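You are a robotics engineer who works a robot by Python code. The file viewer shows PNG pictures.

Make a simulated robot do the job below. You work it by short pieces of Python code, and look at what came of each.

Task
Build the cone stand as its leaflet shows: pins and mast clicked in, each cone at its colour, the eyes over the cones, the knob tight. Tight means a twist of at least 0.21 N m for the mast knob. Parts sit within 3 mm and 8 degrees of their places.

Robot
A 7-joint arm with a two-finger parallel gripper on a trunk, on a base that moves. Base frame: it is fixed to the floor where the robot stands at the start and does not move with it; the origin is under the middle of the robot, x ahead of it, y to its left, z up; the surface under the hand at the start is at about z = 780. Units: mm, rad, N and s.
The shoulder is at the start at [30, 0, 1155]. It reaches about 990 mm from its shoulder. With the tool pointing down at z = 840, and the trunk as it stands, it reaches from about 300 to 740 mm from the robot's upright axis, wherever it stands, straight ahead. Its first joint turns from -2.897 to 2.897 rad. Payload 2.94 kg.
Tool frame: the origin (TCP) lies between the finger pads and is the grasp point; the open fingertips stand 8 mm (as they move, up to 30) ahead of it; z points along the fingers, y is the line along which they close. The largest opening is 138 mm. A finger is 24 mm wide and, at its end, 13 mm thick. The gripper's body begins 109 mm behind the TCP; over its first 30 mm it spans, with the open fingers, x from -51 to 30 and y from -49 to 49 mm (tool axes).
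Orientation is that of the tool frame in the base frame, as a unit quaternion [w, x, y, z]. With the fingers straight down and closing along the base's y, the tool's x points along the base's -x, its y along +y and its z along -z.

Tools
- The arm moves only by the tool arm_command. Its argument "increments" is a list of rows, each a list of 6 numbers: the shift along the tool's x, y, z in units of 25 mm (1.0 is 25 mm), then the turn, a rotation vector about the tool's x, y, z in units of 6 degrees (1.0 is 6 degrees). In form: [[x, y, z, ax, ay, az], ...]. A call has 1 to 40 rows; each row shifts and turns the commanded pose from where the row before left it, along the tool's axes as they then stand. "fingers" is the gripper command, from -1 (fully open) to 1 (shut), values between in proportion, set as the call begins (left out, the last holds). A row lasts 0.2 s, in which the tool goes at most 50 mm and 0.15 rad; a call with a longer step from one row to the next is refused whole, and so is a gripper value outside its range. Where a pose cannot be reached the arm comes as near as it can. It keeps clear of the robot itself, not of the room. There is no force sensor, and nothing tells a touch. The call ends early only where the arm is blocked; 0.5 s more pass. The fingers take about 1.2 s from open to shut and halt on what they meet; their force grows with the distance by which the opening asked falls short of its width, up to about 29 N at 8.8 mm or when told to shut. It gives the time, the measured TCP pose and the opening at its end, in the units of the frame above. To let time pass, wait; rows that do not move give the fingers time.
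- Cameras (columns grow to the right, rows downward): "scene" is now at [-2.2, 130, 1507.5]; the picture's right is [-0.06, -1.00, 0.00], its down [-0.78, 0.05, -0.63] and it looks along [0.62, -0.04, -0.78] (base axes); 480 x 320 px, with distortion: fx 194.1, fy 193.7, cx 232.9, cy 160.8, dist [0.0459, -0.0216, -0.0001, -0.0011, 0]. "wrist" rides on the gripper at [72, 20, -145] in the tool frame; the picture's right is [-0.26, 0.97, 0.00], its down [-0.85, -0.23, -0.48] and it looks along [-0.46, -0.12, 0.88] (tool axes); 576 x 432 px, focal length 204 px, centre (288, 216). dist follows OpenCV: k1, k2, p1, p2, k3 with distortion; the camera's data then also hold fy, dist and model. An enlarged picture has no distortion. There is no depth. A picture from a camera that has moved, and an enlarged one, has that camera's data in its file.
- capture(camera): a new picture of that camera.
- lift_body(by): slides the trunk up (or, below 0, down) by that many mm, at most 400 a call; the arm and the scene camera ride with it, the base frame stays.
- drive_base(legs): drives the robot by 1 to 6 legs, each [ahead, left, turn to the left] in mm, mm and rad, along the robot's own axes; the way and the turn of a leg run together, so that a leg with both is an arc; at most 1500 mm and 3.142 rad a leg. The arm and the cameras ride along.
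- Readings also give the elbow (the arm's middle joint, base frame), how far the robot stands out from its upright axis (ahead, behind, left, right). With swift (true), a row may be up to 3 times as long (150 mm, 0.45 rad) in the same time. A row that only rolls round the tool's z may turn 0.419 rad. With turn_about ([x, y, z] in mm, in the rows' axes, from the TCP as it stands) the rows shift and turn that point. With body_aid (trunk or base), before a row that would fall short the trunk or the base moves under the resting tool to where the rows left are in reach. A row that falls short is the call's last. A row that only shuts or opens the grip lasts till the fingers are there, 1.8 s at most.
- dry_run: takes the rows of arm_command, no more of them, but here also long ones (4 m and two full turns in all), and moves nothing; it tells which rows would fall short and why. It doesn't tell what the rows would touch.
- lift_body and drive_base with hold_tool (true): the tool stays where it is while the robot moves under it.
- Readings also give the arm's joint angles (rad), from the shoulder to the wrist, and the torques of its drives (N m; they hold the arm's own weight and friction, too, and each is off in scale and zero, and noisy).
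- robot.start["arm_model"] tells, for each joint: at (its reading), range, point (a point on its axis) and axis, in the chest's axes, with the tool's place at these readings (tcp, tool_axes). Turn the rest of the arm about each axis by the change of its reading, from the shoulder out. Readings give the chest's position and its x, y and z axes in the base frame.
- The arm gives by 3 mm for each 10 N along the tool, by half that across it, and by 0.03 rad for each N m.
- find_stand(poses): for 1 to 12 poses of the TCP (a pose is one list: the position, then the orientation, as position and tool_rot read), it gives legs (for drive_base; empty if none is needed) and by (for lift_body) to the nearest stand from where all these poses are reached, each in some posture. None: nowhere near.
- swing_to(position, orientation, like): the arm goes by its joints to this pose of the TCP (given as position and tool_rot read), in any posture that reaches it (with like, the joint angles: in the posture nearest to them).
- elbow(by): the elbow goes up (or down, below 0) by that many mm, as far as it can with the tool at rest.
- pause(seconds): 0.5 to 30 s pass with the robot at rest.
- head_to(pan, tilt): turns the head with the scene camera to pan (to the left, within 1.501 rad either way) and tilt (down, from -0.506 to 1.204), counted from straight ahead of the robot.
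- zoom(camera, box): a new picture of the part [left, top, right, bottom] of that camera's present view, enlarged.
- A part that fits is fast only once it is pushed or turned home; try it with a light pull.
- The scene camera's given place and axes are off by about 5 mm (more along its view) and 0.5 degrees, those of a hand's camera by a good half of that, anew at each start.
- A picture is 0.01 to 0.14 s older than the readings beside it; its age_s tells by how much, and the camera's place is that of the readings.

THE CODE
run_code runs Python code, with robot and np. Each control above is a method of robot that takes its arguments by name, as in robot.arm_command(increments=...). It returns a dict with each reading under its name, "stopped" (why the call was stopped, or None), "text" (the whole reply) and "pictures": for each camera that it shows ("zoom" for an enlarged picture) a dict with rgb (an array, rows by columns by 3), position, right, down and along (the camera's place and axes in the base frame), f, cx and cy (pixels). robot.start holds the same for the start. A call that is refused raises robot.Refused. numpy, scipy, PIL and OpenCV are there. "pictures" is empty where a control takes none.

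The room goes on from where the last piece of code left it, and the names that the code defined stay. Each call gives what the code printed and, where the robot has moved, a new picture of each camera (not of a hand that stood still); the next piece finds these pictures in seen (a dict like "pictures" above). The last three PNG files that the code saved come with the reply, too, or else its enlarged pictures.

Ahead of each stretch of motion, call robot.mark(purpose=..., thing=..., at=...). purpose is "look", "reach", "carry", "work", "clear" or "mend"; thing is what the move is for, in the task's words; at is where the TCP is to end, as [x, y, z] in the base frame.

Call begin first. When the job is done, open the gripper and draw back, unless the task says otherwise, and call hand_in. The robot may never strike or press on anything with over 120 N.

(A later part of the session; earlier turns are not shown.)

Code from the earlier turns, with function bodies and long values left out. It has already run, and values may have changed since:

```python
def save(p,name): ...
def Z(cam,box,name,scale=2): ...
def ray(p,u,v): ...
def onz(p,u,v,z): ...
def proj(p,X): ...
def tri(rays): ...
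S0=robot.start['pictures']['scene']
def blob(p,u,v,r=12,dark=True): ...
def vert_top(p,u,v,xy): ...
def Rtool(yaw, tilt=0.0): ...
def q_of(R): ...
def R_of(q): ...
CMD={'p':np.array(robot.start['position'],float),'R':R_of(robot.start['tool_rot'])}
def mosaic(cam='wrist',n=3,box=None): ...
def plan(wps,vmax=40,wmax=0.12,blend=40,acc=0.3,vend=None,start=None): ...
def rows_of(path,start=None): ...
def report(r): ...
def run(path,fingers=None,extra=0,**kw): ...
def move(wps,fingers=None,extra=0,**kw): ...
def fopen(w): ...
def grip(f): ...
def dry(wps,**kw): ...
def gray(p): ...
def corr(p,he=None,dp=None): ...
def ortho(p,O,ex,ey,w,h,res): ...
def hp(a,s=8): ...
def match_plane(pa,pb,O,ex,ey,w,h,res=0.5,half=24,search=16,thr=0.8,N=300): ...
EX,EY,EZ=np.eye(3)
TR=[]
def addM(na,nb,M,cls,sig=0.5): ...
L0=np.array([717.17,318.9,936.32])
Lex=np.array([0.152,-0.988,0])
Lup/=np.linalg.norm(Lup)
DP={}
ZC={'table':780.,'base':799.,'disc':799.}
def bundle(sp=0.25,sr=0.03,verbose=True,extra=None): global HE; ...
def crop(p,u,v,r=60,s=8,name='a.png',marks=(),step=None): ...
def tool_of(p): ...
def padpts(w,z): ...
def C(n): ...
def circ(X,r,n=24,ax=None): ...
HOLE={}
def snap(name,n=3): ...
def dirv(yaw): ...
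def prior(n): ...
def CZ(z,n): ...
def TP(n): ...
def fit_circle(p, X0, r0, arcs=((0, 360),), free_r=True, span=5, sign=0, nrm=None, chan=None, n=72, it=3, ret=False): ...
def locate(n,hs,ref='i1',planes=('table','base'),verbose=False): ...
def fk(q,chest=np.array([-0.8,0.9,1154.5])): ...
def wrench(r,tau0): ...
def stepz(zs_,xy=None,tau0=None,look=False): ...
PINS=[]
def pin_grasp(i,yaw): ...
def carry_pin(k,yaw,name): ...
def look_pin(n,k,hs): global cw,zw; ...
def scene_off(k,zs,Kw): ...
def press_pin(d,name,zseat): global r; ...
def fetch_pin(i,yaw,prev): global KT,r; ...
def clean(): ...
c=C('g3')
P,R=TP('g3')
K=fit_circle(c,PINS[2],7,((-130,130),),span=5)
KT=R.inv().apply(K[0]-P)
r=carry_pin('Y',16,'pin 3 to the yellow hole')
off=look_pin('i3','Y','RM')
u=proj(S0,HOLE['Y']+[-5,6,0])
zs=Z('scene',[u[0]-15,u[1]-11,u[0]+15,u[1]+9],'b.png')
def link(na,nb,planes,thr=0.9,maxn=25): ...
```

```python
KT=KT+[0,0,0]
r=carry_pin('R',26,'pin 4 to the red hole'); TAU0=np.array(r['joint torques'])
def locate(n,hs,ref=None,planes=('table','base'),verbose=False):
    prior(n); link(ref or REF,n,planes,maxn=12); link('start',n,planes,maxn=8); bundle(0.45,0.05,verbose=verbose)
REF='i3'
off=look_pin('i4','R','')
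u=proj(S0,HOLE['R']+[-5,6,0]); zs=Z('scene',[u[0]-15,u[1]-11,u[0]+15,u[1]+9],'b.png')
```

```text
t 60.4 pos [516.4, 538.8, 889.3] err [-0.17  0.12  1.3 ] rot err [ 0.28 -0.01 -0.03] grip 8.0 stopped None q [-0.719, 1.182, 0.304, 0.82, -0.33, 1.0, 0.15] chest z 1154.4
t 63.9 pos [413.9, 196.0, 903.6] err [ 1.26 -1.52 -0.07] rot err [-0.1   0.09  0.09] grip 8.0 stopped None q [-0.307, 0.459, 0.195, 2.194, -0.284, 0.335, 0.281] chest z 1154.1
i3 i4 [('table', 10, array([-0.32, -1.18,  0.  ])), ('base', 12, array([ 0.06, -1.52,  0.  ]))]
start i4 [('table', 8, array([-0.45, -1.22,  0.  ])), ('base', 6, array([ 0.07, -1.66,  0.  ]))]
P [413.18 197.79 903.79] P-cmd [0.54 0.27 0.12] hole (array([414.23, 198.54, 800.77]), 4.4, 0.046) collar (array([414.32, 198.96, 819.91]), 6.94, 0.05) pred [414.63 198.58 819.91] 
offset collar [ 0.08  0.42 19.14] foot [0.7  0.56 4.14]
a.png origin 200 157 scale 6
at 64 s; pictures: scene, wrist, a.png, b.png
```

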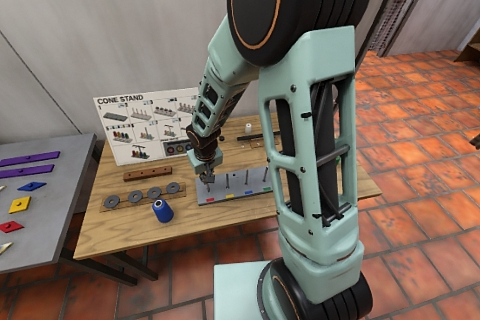

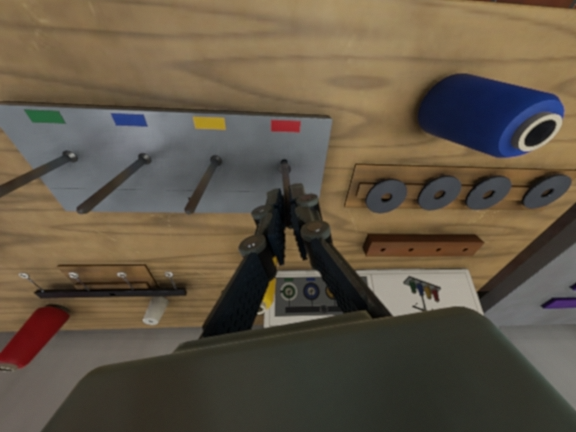

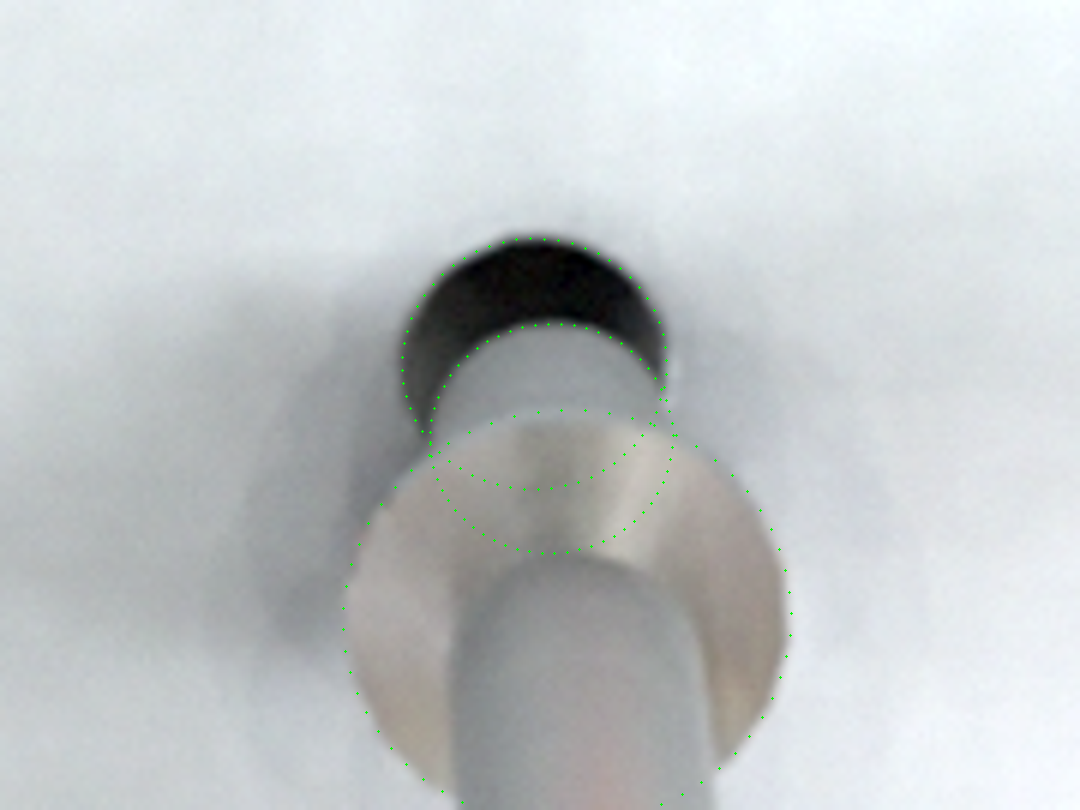

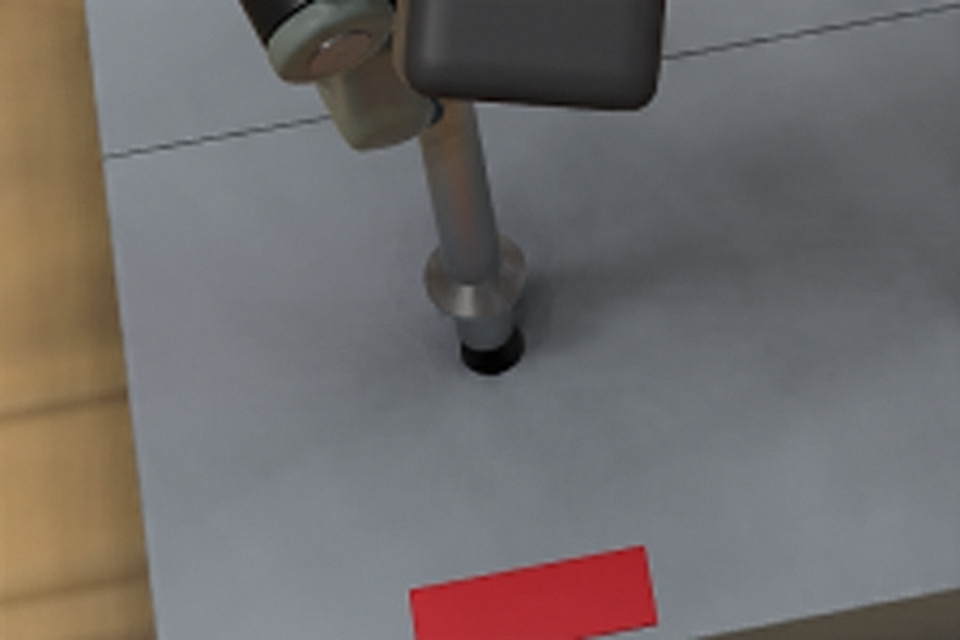

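```python
ok=press_pin([-0.3,-0.55],'pin 4',885.2)
zw=Z('wrist',[236,126,332,198],'a.png'); zs=Z('scene',[195,160,280,216.7],'b.png')
```

```text
t 64.9 pos [412.0, 196.8, 895.6] err [-0.34 -0.17  1.4 ] rot err [-0.1   0.09  0.09] grip 8.0 stopped None q [-0.325, 0.48, 0.18, 2.196, -0.295, 0.312, 0.293] chest z 1154.2
F [-0.25  0.64 -1.9 ]
t 66.4 pos [414.8, 197.7, 886.1] err [2.46 0.73 8.9 ] rot err [ 0.05 -0.59  0.21] grip 8.0 stopped None q [-0.339, 0.506, 0.159, 2.197, -0.307, 0.272, 0.302] chest z 1155.6
F [  0.4   -0.23 -14.06]
t 67.3 pos [414.8, 197.5, 886.1] err [ 2.46  0.53 -1.8 ] rot err [-0.13  0.19  0.23] grip 8.0 stopped None q [-0.332, 0.503, 0.168, 2.194, -0.3, 0.29, 0.297] chest z 1153.5
pull F [-0.12 -0.22  2.42]
at 67 s; pictures: scene, wrist, a.png, b.png
```

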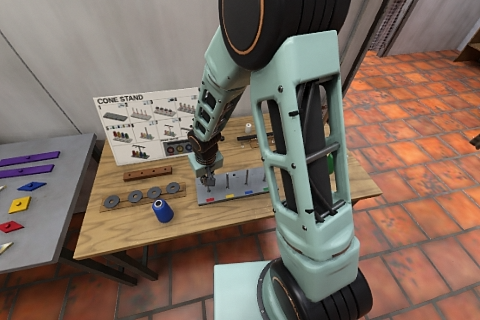

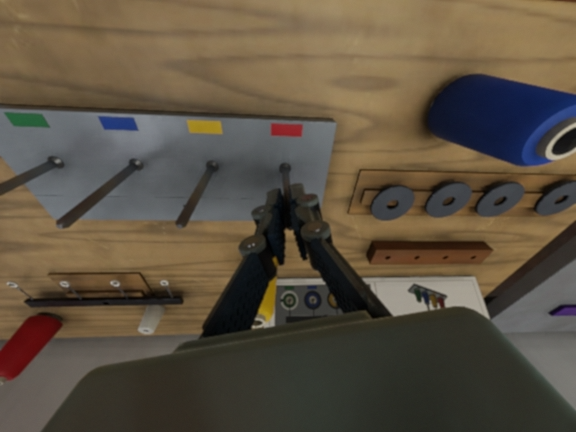

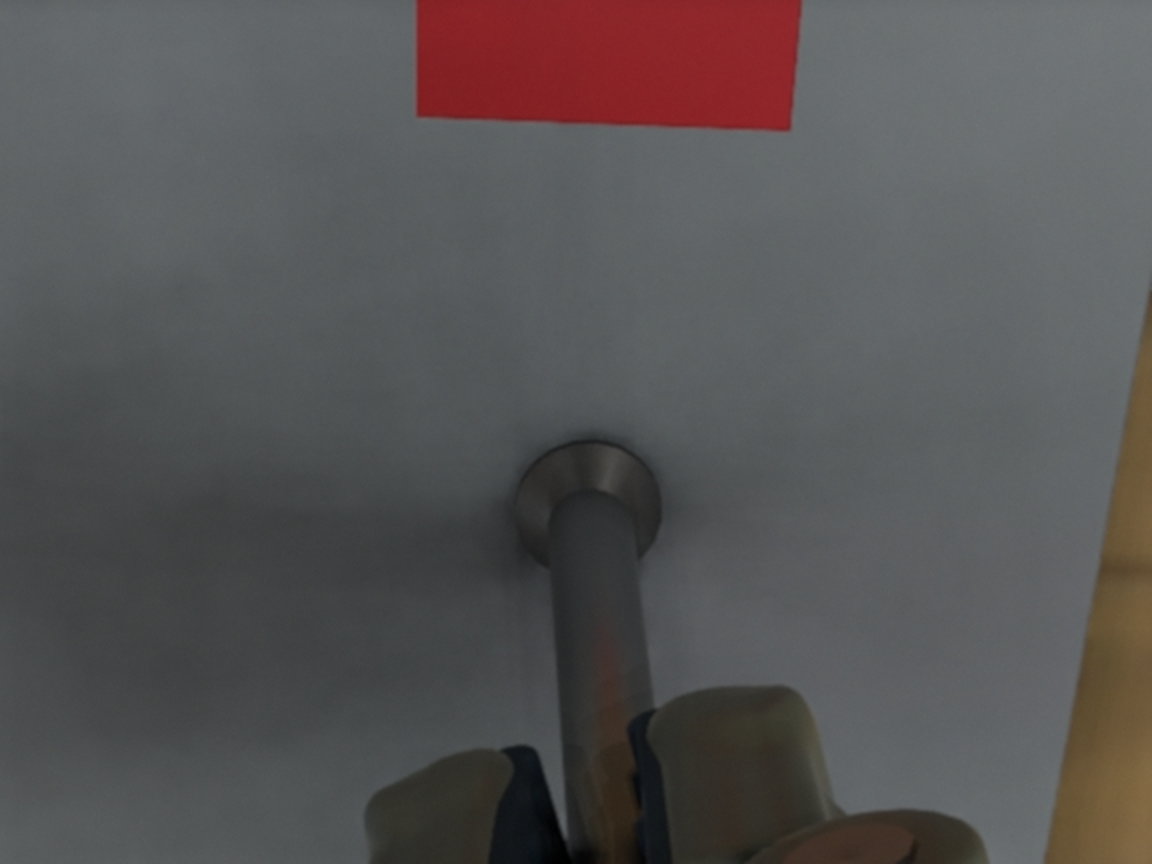

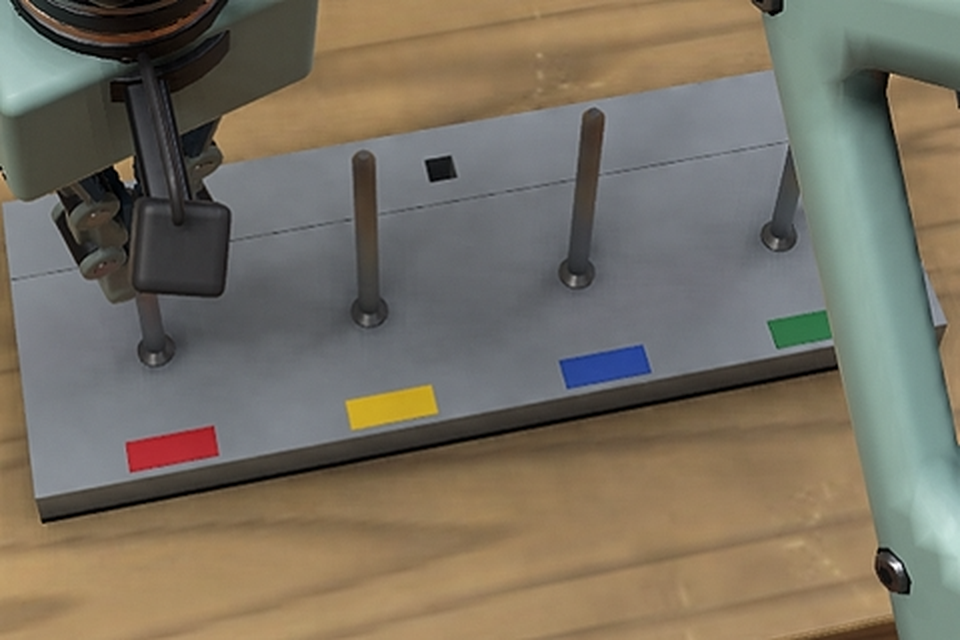

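```python
p=snap('i4b'); p['free']=False; locate('i4b','',ref='i4')
D0=[np.array(x) for x in [(440.8,348.4),(423.6,421.2),(411.5,493),(394,580)]]
for i,d in enumerate(D0):
    ns=[n for n in ('h1','g1','g2','g3','g4','i4') if (lambda u:(u>10).all() and (u[:,0]<1718).all())(proj(C(n),circ([*d,800],30)))]
    for z in (798,800,802):
        out=[]
        for n in ns:
            X=fit_circle(C(n),[*d,z],28,((100,260),),span=14,free_r=True)
            out.append((n,np.round(X[0][:2],1).tolist(),X[1]))
        print(i,z,out)
crop(C('g3'),1060,190,150,4,'a.png'); crop(C('i4b'),1250,600,200,3,'b.png')
```

```text
i4 i4b [('table', 12, array([-0.17,  0.02,  0.  ])), ('base', 12, array([ 0.4 , -0.35,  0.  ]))]
start i4b [('table', 8, array([-0.11,  0.09,  0.  ])), ('base', 4, array([ 0.34, -0.36,  0.  ]))]
0 798 [('h1', [440.8, 349.0], 27.63), ('i4', [442.3, 350.2], 28.15)]
0 800 [('h1', [440.7, 348.9], 27.42), ('i4', [441.2, 348.7], 27.92)]
0 802 [('h1', [440.7, 348.9], 27.19), ('i4', [440.2, 347.2], 27.68)]
1 798 [('h1', [423.8, 422.4], 28.0), ('g1', [423.7, 422.4], 28.0), ('i4', [425.1, 424.1], 27.98)]
1 800 [('h1', [423.9, 422.0], 27.8), ('g1', [424.0, 421.7], 27.73), ('i4', [424.2, 422.0], 27.73)]
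1 802 [('h1', [424.0, 421.5], 27.62), ('g1', [424.2, 421.0], 27.5), ('i4', [423.3, 419.8], 27.54)]
2 798 [('h1', [411.5, 494.5], 28.04), ('g1', [411.4, 494.4], 28.07), ('g2', [411.4, 494.5], 28.04), ('g3', [411.5, 493.7], 28.05), ('i4', [412.9, 496.6], 27.92)]
2 800 [('h1', [411.7, 493.5], 27.86), ('g1', [411.8, 493.1], 27.81), ('g2', [411.7, 493.5], 27.78), ('g3', [411.7, 493.1], 27.79), ('i4', [412.1, 493.8], 27.67)]
2 802 [('h1', [412.0, 492.5], 27.68), ('g1', [412.2, 491.8], 27.55), ('g2', [412.0, 492.6], 27.54), ('g3', [412.0, 492.6], 27.53), ('i4', [411.3, 491.1], 27.44)]
3 798 [('h1', [394.8, 580.3], 28.18), ('g1', [394.5, 580.7], 28.05), ('g2', [394.6, 580.5], 28.17), ('g3', [394.6, 579.8], 28.1), ('g4', [394.5, 580.1], 28.16)]
3 800 [('h1', [395.1, 578.7], 27.98), ('g1', [395.0, 578.6], 27.77), ('g2', [395.0, 578.8], 27.9), ('g3', [395.0, 578.5], 27.84), ('g4', [394.9, 579.2], 27.89)]
3 802 [('h1', [395.5, 577.2], 27.79), ('g1', [395.6, 576.5], 27.53), ('g2', [395.5, 577.0], 27.65), ('g3', [395.5, 577.2], 27.59), ('g4', [395.3, 578.3], 27.64)]
a.png origin 910 77 scale 4
b.png origin 1050 450 scale 3
at 67 s; pictures: a.png, b.png
```

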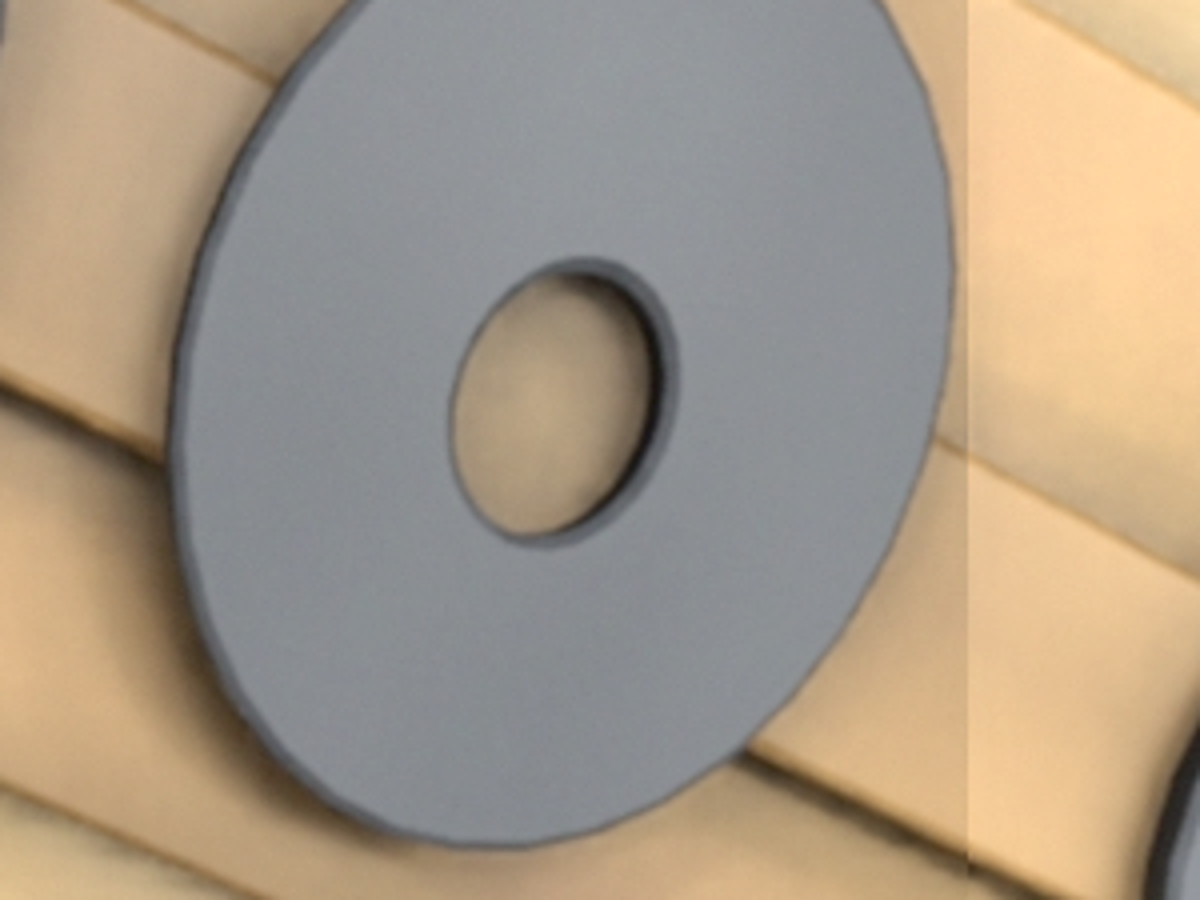

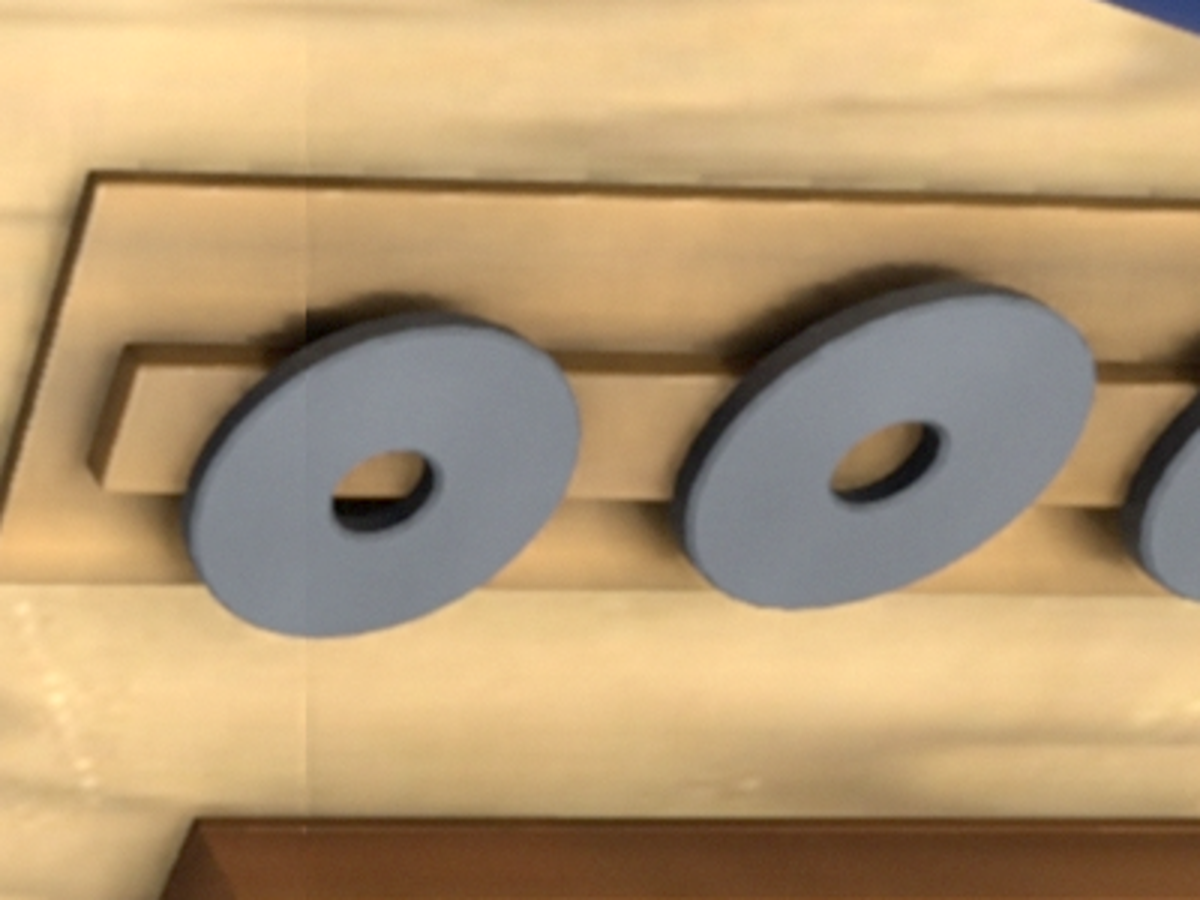

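```python
def tool_ray(n,u,v):
    c=C(n); P,R=TP(n); o,d=ray(c,u,v); return R.inv().apply(o-P),R.inv().apply(d)
for n,w,pts in [('start',137.7,[(610.4,648.4,12,-1),(648.2,715.5,-12,-1),(1120,519,12,1),(1125,603.5,-12,1)]),('g1',29.3,[(804,572,12,-1),(827.4,637,-12,-1),(903.4,546.4,12,1)])]:
    for u_,v_,x,s in pts:
        o,d=tool_ray(n,u_,v_); print(n,'at x',o+d*(x-o[0])/d[0],'at y',o+d*(s*w/2+0.4-o[1])/d[1])
PT={}
for n in ('i4','i4b'):
    c=C(n); print(n,{k:proj(c,np.r_[HOLE[k][:2],899.3]) for k in 'GBY'})
c=C('i4b'); crop(c,370,620,220,3,'a.png',[proj(c,np.r_[HOLE[k][:2],899.3]) for k in 'BY'])
c=C('i3'); crop(c,460,650,220,3,'b.png',[proj(c,np.r_[HOLE[k][:2],899.3]) for k in 'GB'])
DISC=[np.array(x) for x in [(441.0,348.7),(424.0,421.8),(411.8,493.3),(395.0,578.6)]]
dry([([441,349,930],Rtool(80)),([395,578.6,900],Rtool(85)),([395,578.6,820],Rtool(85))])
dry([([449,-38,950],Rtool(80)),([449,-38,826],Rtool(80))])
```

```text
start at x [ 12.   -71.77  10.51] at y [ 14.25 -68.45   4.93]
start at x [-12.   -70.95   9.94] at y [ -9.63 -68.45   5.72]
start at x [12.   71.8  10.11] at y [15.06 69.25  2.55]
start at x [-12.    71.11   9.04] at y [-8.87 69.25  3.49]
g1 at x [ 12.   -15.22  30.93] at y [ 13.7  -14.25  26.14]
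g1 at x [-12.   -15.15  32.44] at y [ -9.79 -14.25  27.91]
g1 at x [12.   15.89 30.66] at y [-0.8  15.05 66.7 ]
i4 {'G': array([-103.96,  625.01]), 'B': array([240.54, 627.33]), 'Y': array([563.46, 631.1 ])}
i4b {'G': array([-204.41,  668.5 ]), 'B': array([180.28, 669.51]), 'Y': array([538.09, 672.12])}
a.png origin 150 455 scale 3
b.png origin 240 485 scale 3
19 rows: every row is in reach
15 rows: every row is in reach
at 67 s; pictures: scene, wrist, a.png, b.png
```

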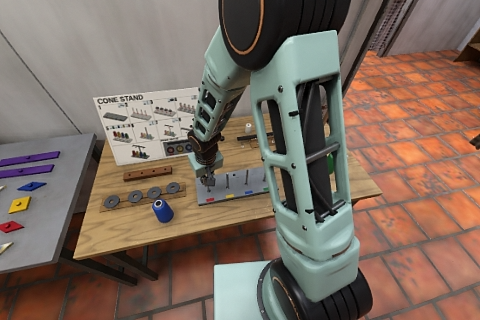

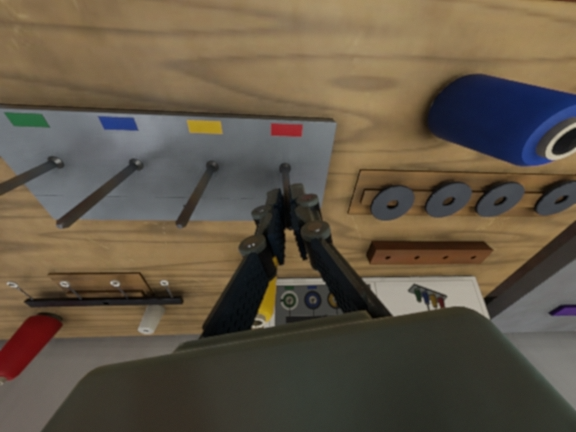

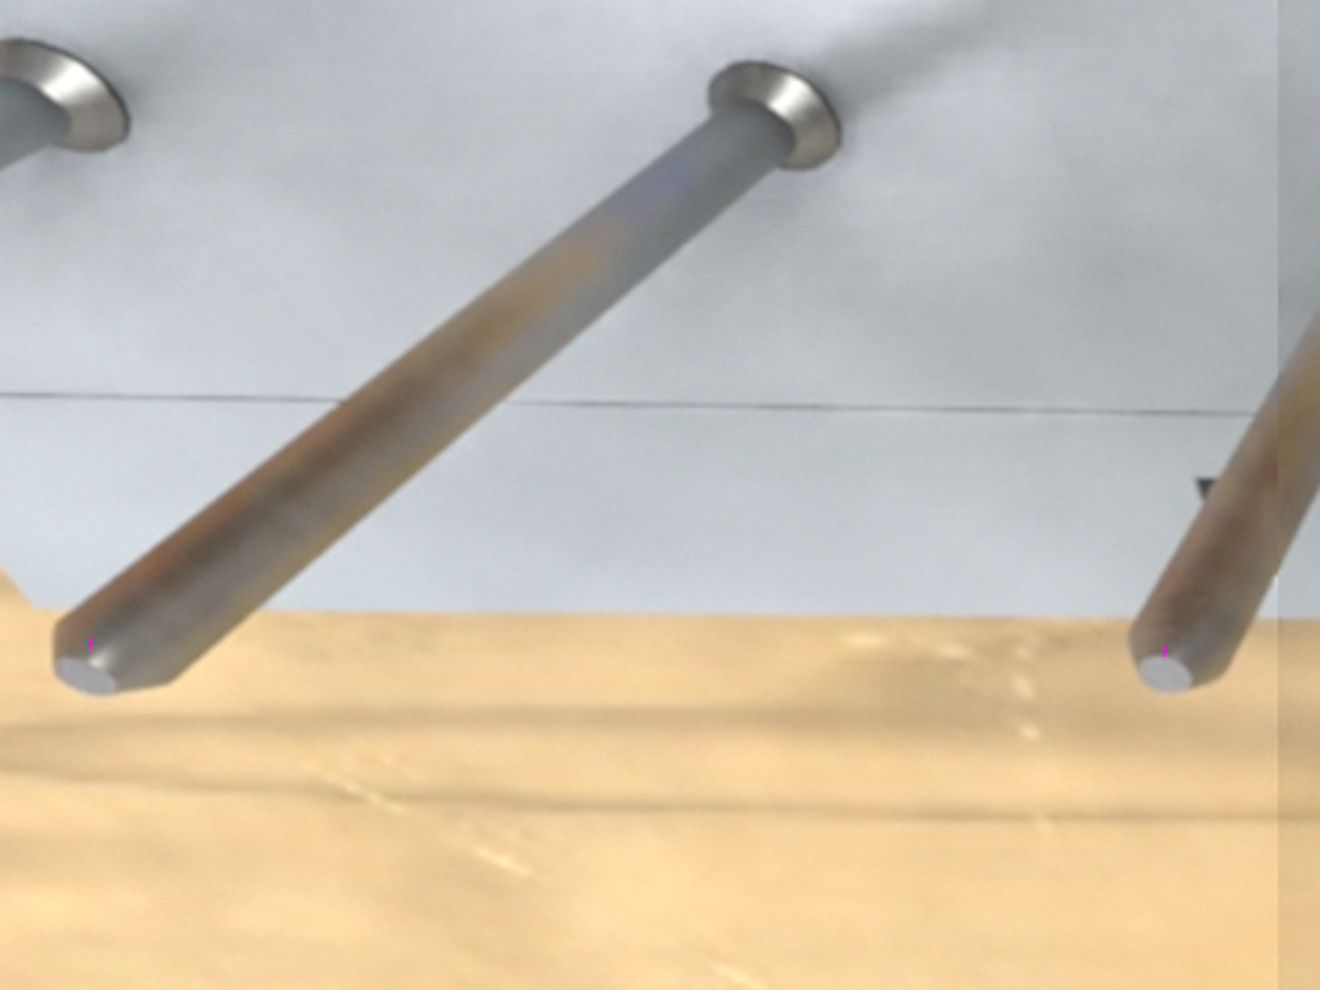

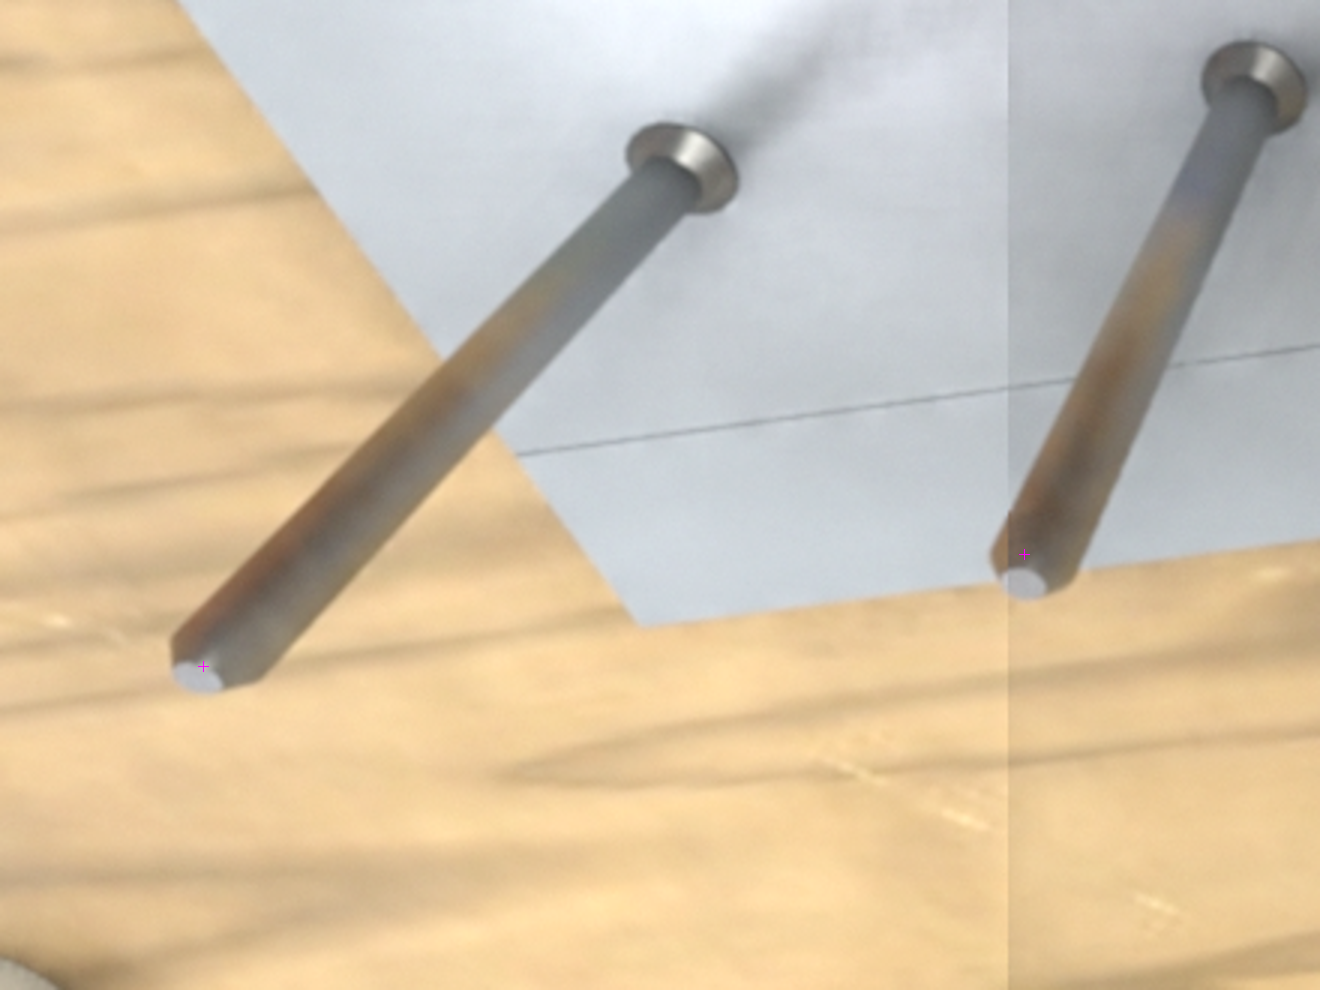

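```python
print(tri([ray(C('i4b'),178.7,680.3),ray(C('i3'),581.3,679.7)]), onz(C('i3'),305.7,710.7,899.8),onz(C('i4b'),538.7,680,899.8),HOLE)
p0=CMD['p'].copy()
robot.mark(purpose='clear',thing='pin 4',at=[p0[0],p0[1],945])
grip(fopen(30))
Rd=Rtool(80); g=np.r_[DISC[0]-0.4*dirv(170)[:2],820.3]
robot.mark(purpose='reach',thing='disc 1',at=list(g))
r=move([(np.r_[p0[:2],962],CMD['R']),([432,300,950],Rtool(66,2)),(np.r_[g[:2],890],Rd),(g,Rd)],fingers=fopen(72),blend=[26,50,30])
p=snap('d1'); save(p,'a.png')
```

```text
(array([439.16,  40.45, 900.72]), [0.0962803688091509, 0.09628036880901615]) [449.7  -39.12 899.8 ] [427.59 119.8  899.8 ] {'R': array([414.09, 198.79, 800.19]), 'Y': array([425.51, 119.73, 800.2 ]), 'B': array([436.92,  40.65, 800.25]), 'G': array([448.86, -38.4 , 800.21]), 'M': array([486.65,  86.98, 803.2 ])}
t 68.1 pos [414.8, 196.5, 887.9] err [ 2.46 -0.47 -0.  ] rot err [-0.11  0.08  0.23] grip 29.7 stopped None q [-0.328, 0.499, 0.171, 2.192, -0.298, 0.295, 0.295] chest z 1153.8
t 71.7 pos [443.4, 347.6, 818.4] err [ 2.01 -1.03 -1.9 ] rot err [-0.    0.    0.02] grip 72.4 stopped None q [-0.431, 0.942, 0.382, 1.599, -0.487, 0.698, -0.349] chest z 1153.8
at 72 s; pictures: scene, wrist, a.png
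```

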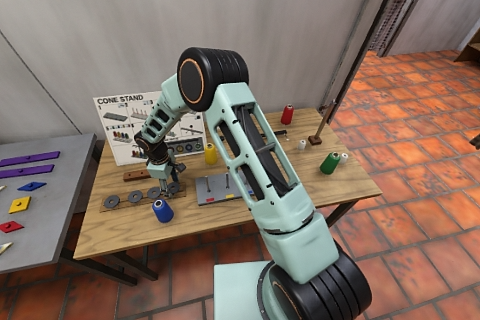

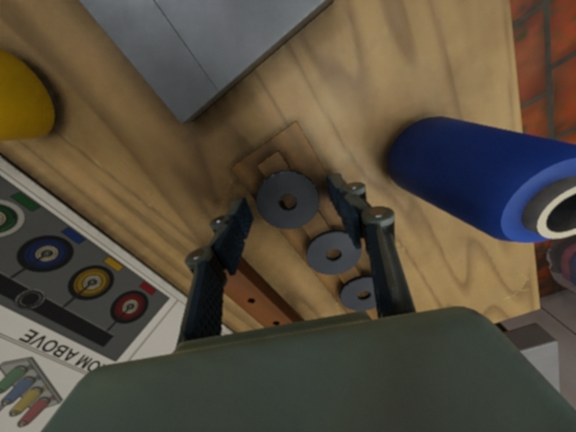

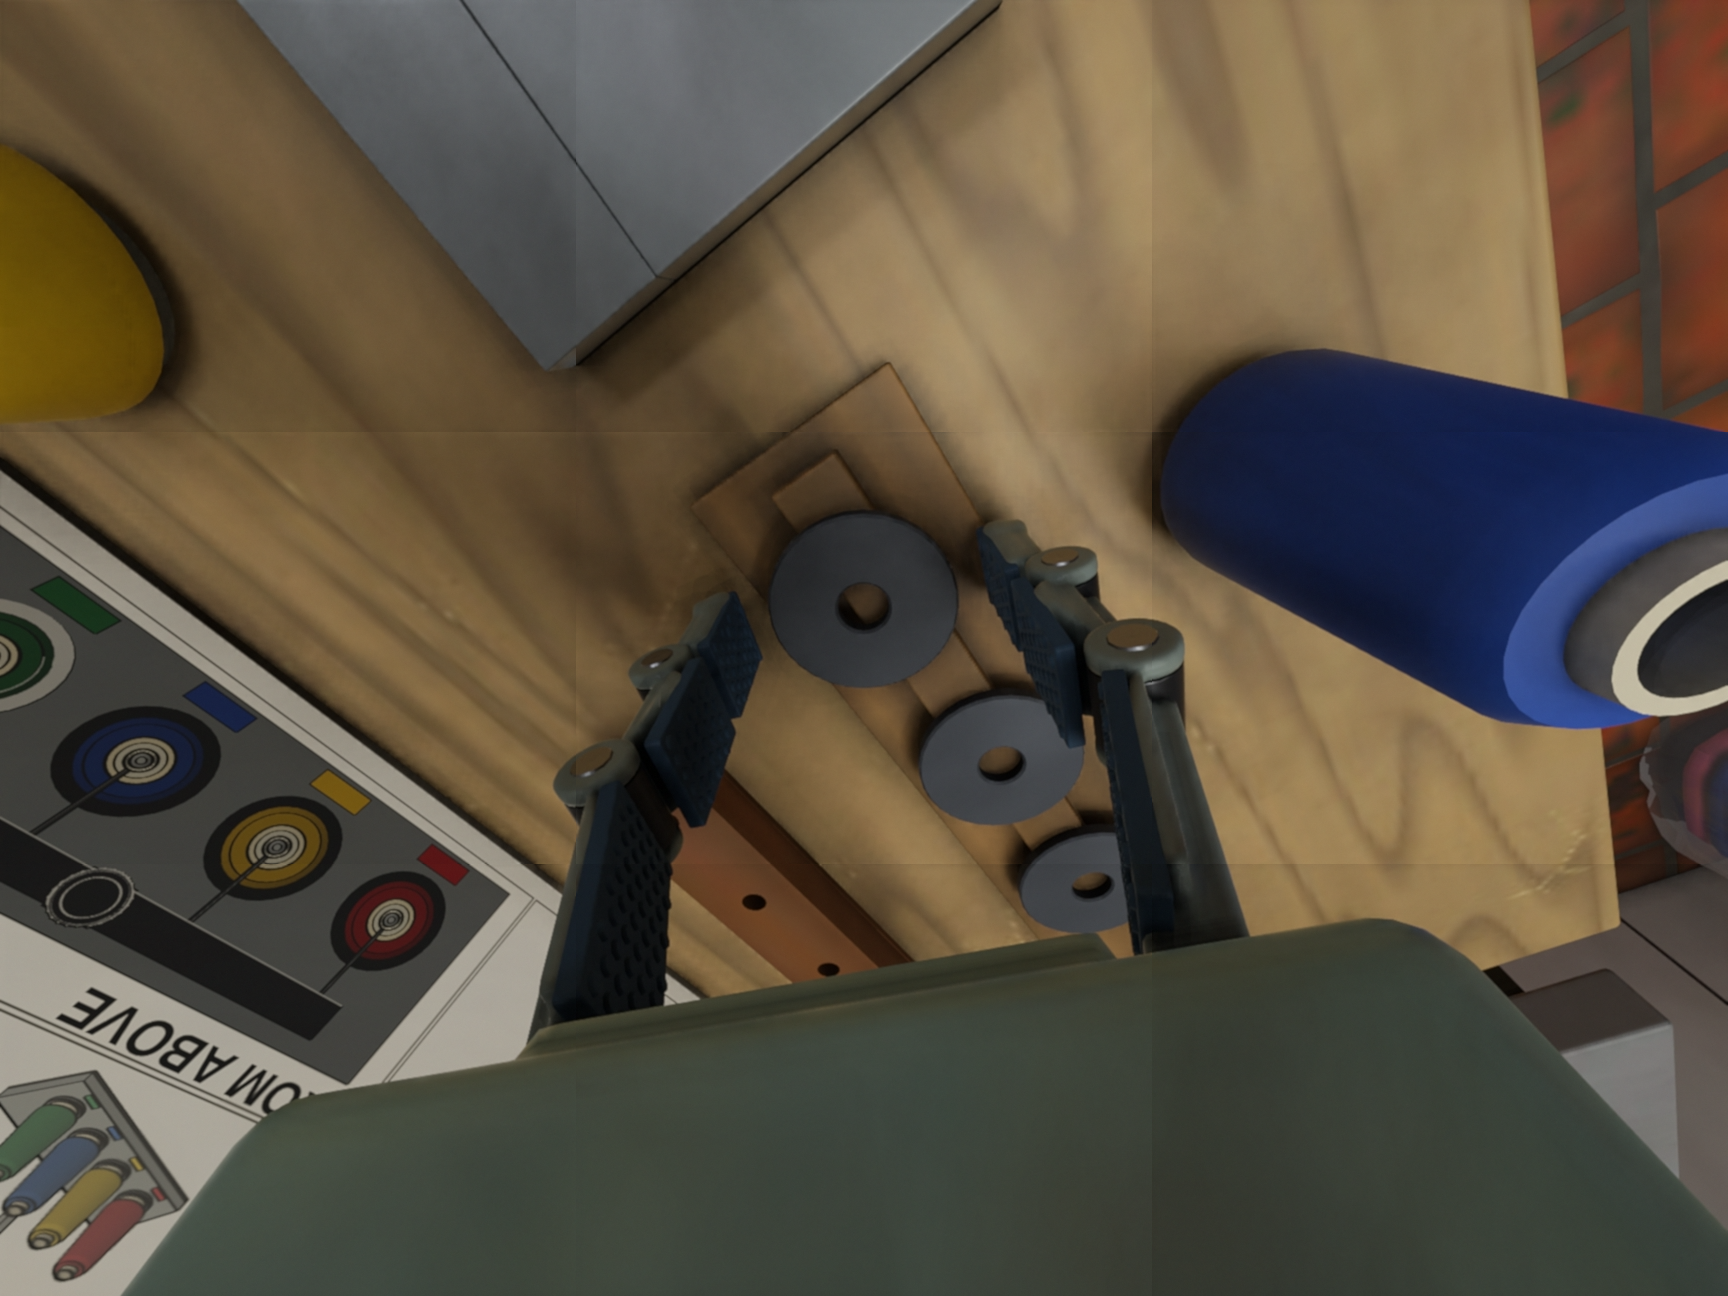

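```python
prior('d1'); link('g1','d1',['table','leaf'],maxn=10,thr=0.85); link('i4','d1',['table','leaf','base'],maxn=10,thr=0.85); link('h1','d1',['table','leaf'],maxn=10,thr=0.85); bundle(0.6,0.06)
c=C('d1'); P,R=TP('d1'); print(P-CMD['p'])
for i in (0,1):
    X=fit_circle(c,[*DISC[i],800.2],28,((100,260),),span=10); print(X,R.inv().apply(X[0]-P))
for u_,v_,x,s in [(733,592,13,-1),(762,657,-11,-1),(977,530,13,1)]:
    o,d=tool_ray('d1',u_,v_); print('at x',o+d*(x-o[0])/d[0])
```

```text
g1 d1 [('table', 2, array([ 0.8 , -1.59,  0.  ])), ('leaf', 10, array([ 0.59, -1.3 ,  0.71]))]
i4 d1 [('table', 0, None), ('leaf', 10, array([ 0.43, -2.04,  0.21])), ('base', 0, None)]
h1 d1 [('table', 3, array([ 0.85, -1.65,  0.  ])), ('leaf', 10, array([ 0.71, -1.36,  0.89]))]
HE [-0.58 -2.15  0.26 -0.16  0.19  0.22] +- [0.71 0.95 1.17 0.05 0.05 0.07] {'table': np.float64(781.127769662888), 'base': np.float64(801.0428202949149), 'disc': np.float64(800.3650378815286)} rms 0.35644797284040136 n 627
   d1 [-0.54  1.19 -0.04  0.02  0.01  0.01]
   g1 [-0.11 -0.49 -0.67  0.04 -0.07  0.01]
   g2 [-0.05 -0.66  0.02 -0.    0.01 -0.07]
   g3 [-0.09 -0.15  0.5  -0.01 -0.01  0.02]
   g4 [ 0.21 -0.04 -0.14 -0.02 -0.    0.02]
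   h1 [ 0.12 -0.28  0.1   0.01  0.08 -0.01]
   i1 [ 0.44 -0.11  0.07 -0.   -0.07 -0.07]
   i1b [-0.06 -0.28  0.13 -0.01  0.08  0.06]
   i1c [ 0.79 -0.83  0.79  0.02  0.    0.03]
   i1d [-0.08 -0.11  0.03 -0.02  0.02 -0.12]
   i1e [-0.56  0.83 -0.22  0.02  0.03  0.05]
   i1f [ 0.38  0.12 -0.06  0.05 -0.04  0.03]
   i2 [-0.01 -0.15  0.21 -0.01  0.01  0.02]
   i2b [-0.55 -0.18  0.03 -0.02  0.01 -0.03]
   i3 [ 0.46 -0.21 -0.39 -0.03 -0.01  0.07]
   i4 [-0.13  1.08  0.25  0.01 -0.02  0.  ]
   i4b [-0.47  0.17  0.1   0.01 -0.05 -0.01]
   start [-0.47  0.   -0.64 -0.01  0.04  0.  ]
   cornerBL [483.8  258.75 801.01]
   d1 [440.98 348.31 800.37]
   d2 [423.79 421.11 800.36]
   hR [414.3  198.55 800.92]
   hY [425.71 119.61 801.  ]
   hB [437.14  40.71 801.05]
   hM [488.5   88.42 801.  ]
[ 1.02  0.74 -1.23]
(array([441.5 , 348.45, 800.2 ]), 27.97, 0.046) [ 1.08  0.69 18.87]
(array([424.36, 421.43, 800.2 ]), 27.84, 0.055) [-67.88  30.1   19.01]
at x [ 13.   -36.89  26.32]
at x [-11.   -36.43  27.23]
at x [13.   37.37 25.08]
at 72 s; pictures: none, as the robot has not moved
```

```python
for t in TR:
    if t['name'] and t['name'][0]=='h' and t['name']!='hG': HOLE[t['name'][1]]=t['X'].copy()
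HOLE['G']=2*HOLE['B']-HOLE['Y']; print(HOLE)
TOP={'G':np.array([449.6,-39]),'B':np.array([439.2,40.5]),'Y':np.array([427.2,119.7]),'R':np.array([415.5,198.5])}
DT=np.array([1.1,0.4,18.9])
grip(fopen(44))
tg=np.r_[TOP['G']-Rd.apply(DT)[:2],935]
robot.mark(purpose='carry',thing='disc 1 onto the green pin',at=[tg[0],tg[1],829.5])
p0=CMD['p'].copy()
r=move([(np.r_[p0[:2],952],Rd),(np.r_[tg[:2],952],Rd),(tg,Rd)],blend=[55,14],extra=1)
p=snap('e1'); prior('e1'); c=C('e1'); P,R=TP('e1')
X=fit_circle(c,P+R.apply(DT),28,((-50,50),(130,230)),span=10); print(X,R.inv().apply(X[0]-P))
crop(c,865,560,200,3,'a.png',[proj(c,circ(X[0],28,60)),proj(c,np.r_[TOP['G'],900.7]),proj(c,HOLE['G'])])
```

```text
{'R': array([414.3 , 198.55, 800.92]), 'Y': array([425.71, 119.61, 801.  ]), 'B': array([437.14,  40.71, 801.05]), 'G': array([448.56, -38.19, 801.1 ]), 'M': array([488.5 ,  88.42, 801.  ])}
t 72.5 pos [443.3, 347.6, 818.4] err [ 1.91 -1.03 -1.9 ] rot err [-0.    0.    0.02] grip 54.7 stopped None q [-0.431, 0.942, 0.382, 1.599, -0.487, 0.698, -0.349] chest z 1153.8
t 76.3 pos [451.6, -38.9, 935.8] err [ 1.42 -0.91  0.8 ] rot err [-0.    0.    0.02] grip 54.7 stopped None q [0.478, 0.487, 0.461, 2.049, -0.337, 0.679, -1.197] chest z 1156.0
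(array([449.9 , -39.86, 916.5 ]), 28.17, 0.099) [ 1.49  1.06 18.9 ]
a.png origin 665 410 scale 3
at 76 s; pictures: scene, wrist, a.png
```

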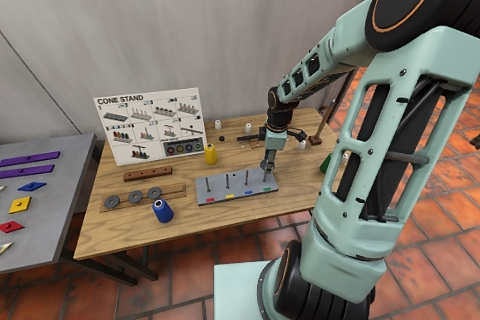

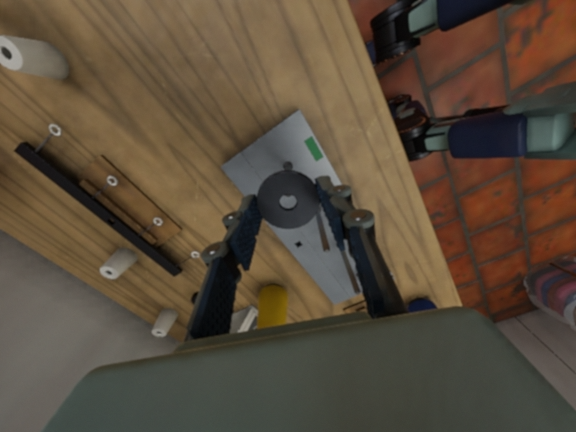

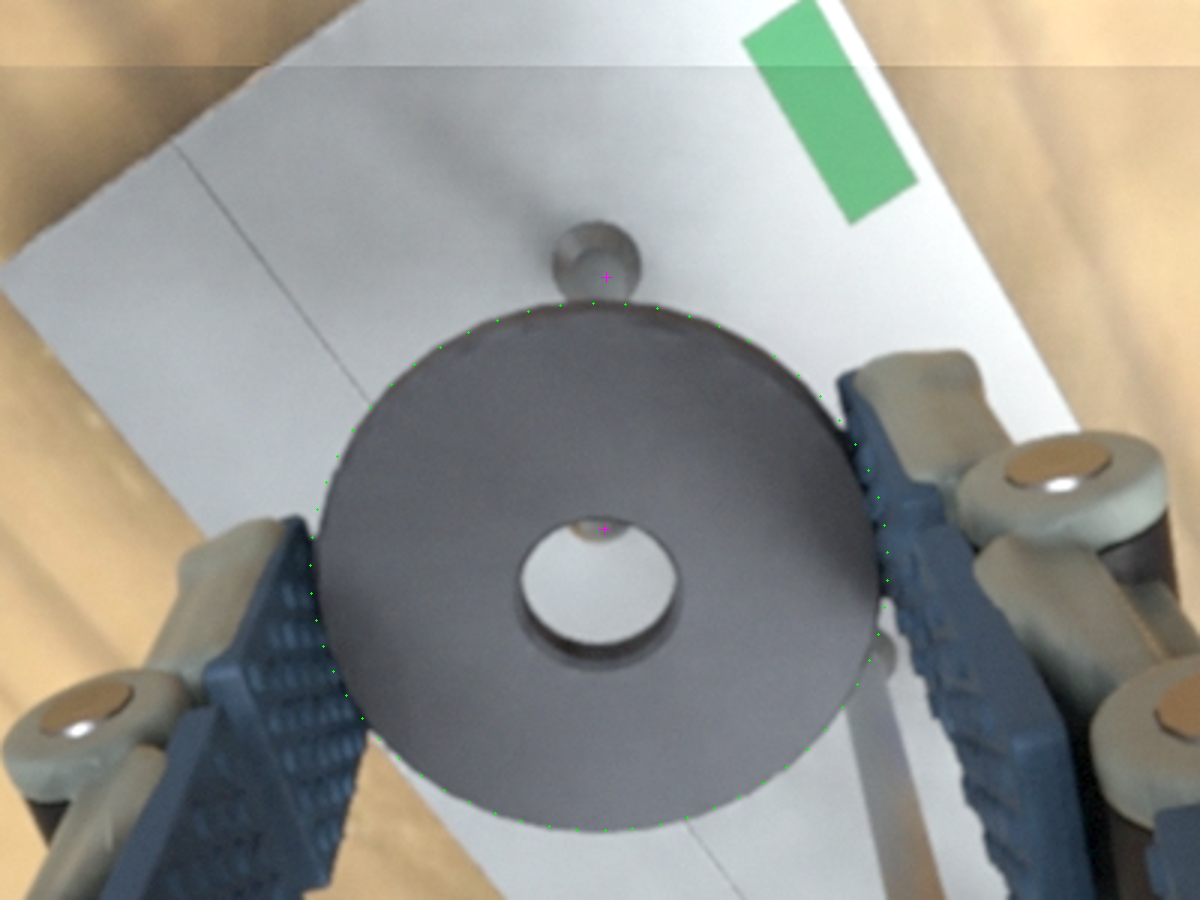

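```python
link('start','e1',['table','base'],maxn=10,thr=0.85); link('i1','e1',['table','base'],maxn=10,thr=0.85); bundle(0.6,0.06,verbose=False)
c=C('e1'); P,R=TP('e1'); print('P-cmd',P-CMD['p'])
X=fit_circle(c,P+R.apply(DT),28,((-50,50),(130,230)),span=10); K=fit_circle(c,HOLE['G']+[0,0,.5],7,((-110,110),),span=6); print(X,K)
d=(K[0]-X[0])[:2]; print(d)
g=np.r_[CMD['p'][:2]+d,830.3]
r=move([(np.r_[CMD['p'][:2]+d*0.5,900],Rd),(g,Rd)],vmax=25,blend=10)
print(r['joint torques'])
zw=Z('wrist',[216,146,360,254],'a.png')
```

```text
start e1 [('table', 10, array([ 0.51, -1.98,  0.  ])), ('base', 6, array([ 0.37, -1.85,  0.  ]))]
i1 e1 [('table', 5, array([ 0.38, -2.21,  0.  ])), ('base', 3, array([ 0.25, -2.  ,  0.  ]))]
P-cmd [ 1.09  0.51 -0.19]
(array([450.23, -38.17, 915.91]), 28.21, 0.086) (array([449.41, -38.83, 801.6 ]), 6.86, 0.079)
[-0.82 -0.66]
t 78.2 pos [450.4, -40.0, 828.9] err [ 1.03 -1.35 -1.4 ] rot err [-0.    0.    0.02] grip 54.7 stopped None q [0.354, 0.716, 0.307, 2.054, -0.482, 0.442, -1.077] chest z 1156.0
[0.61, -10.3, 1.66, -2.09, 0.11, 0.02, -0.16]
at 78 s; pictures: scene, wrist, a.png
```

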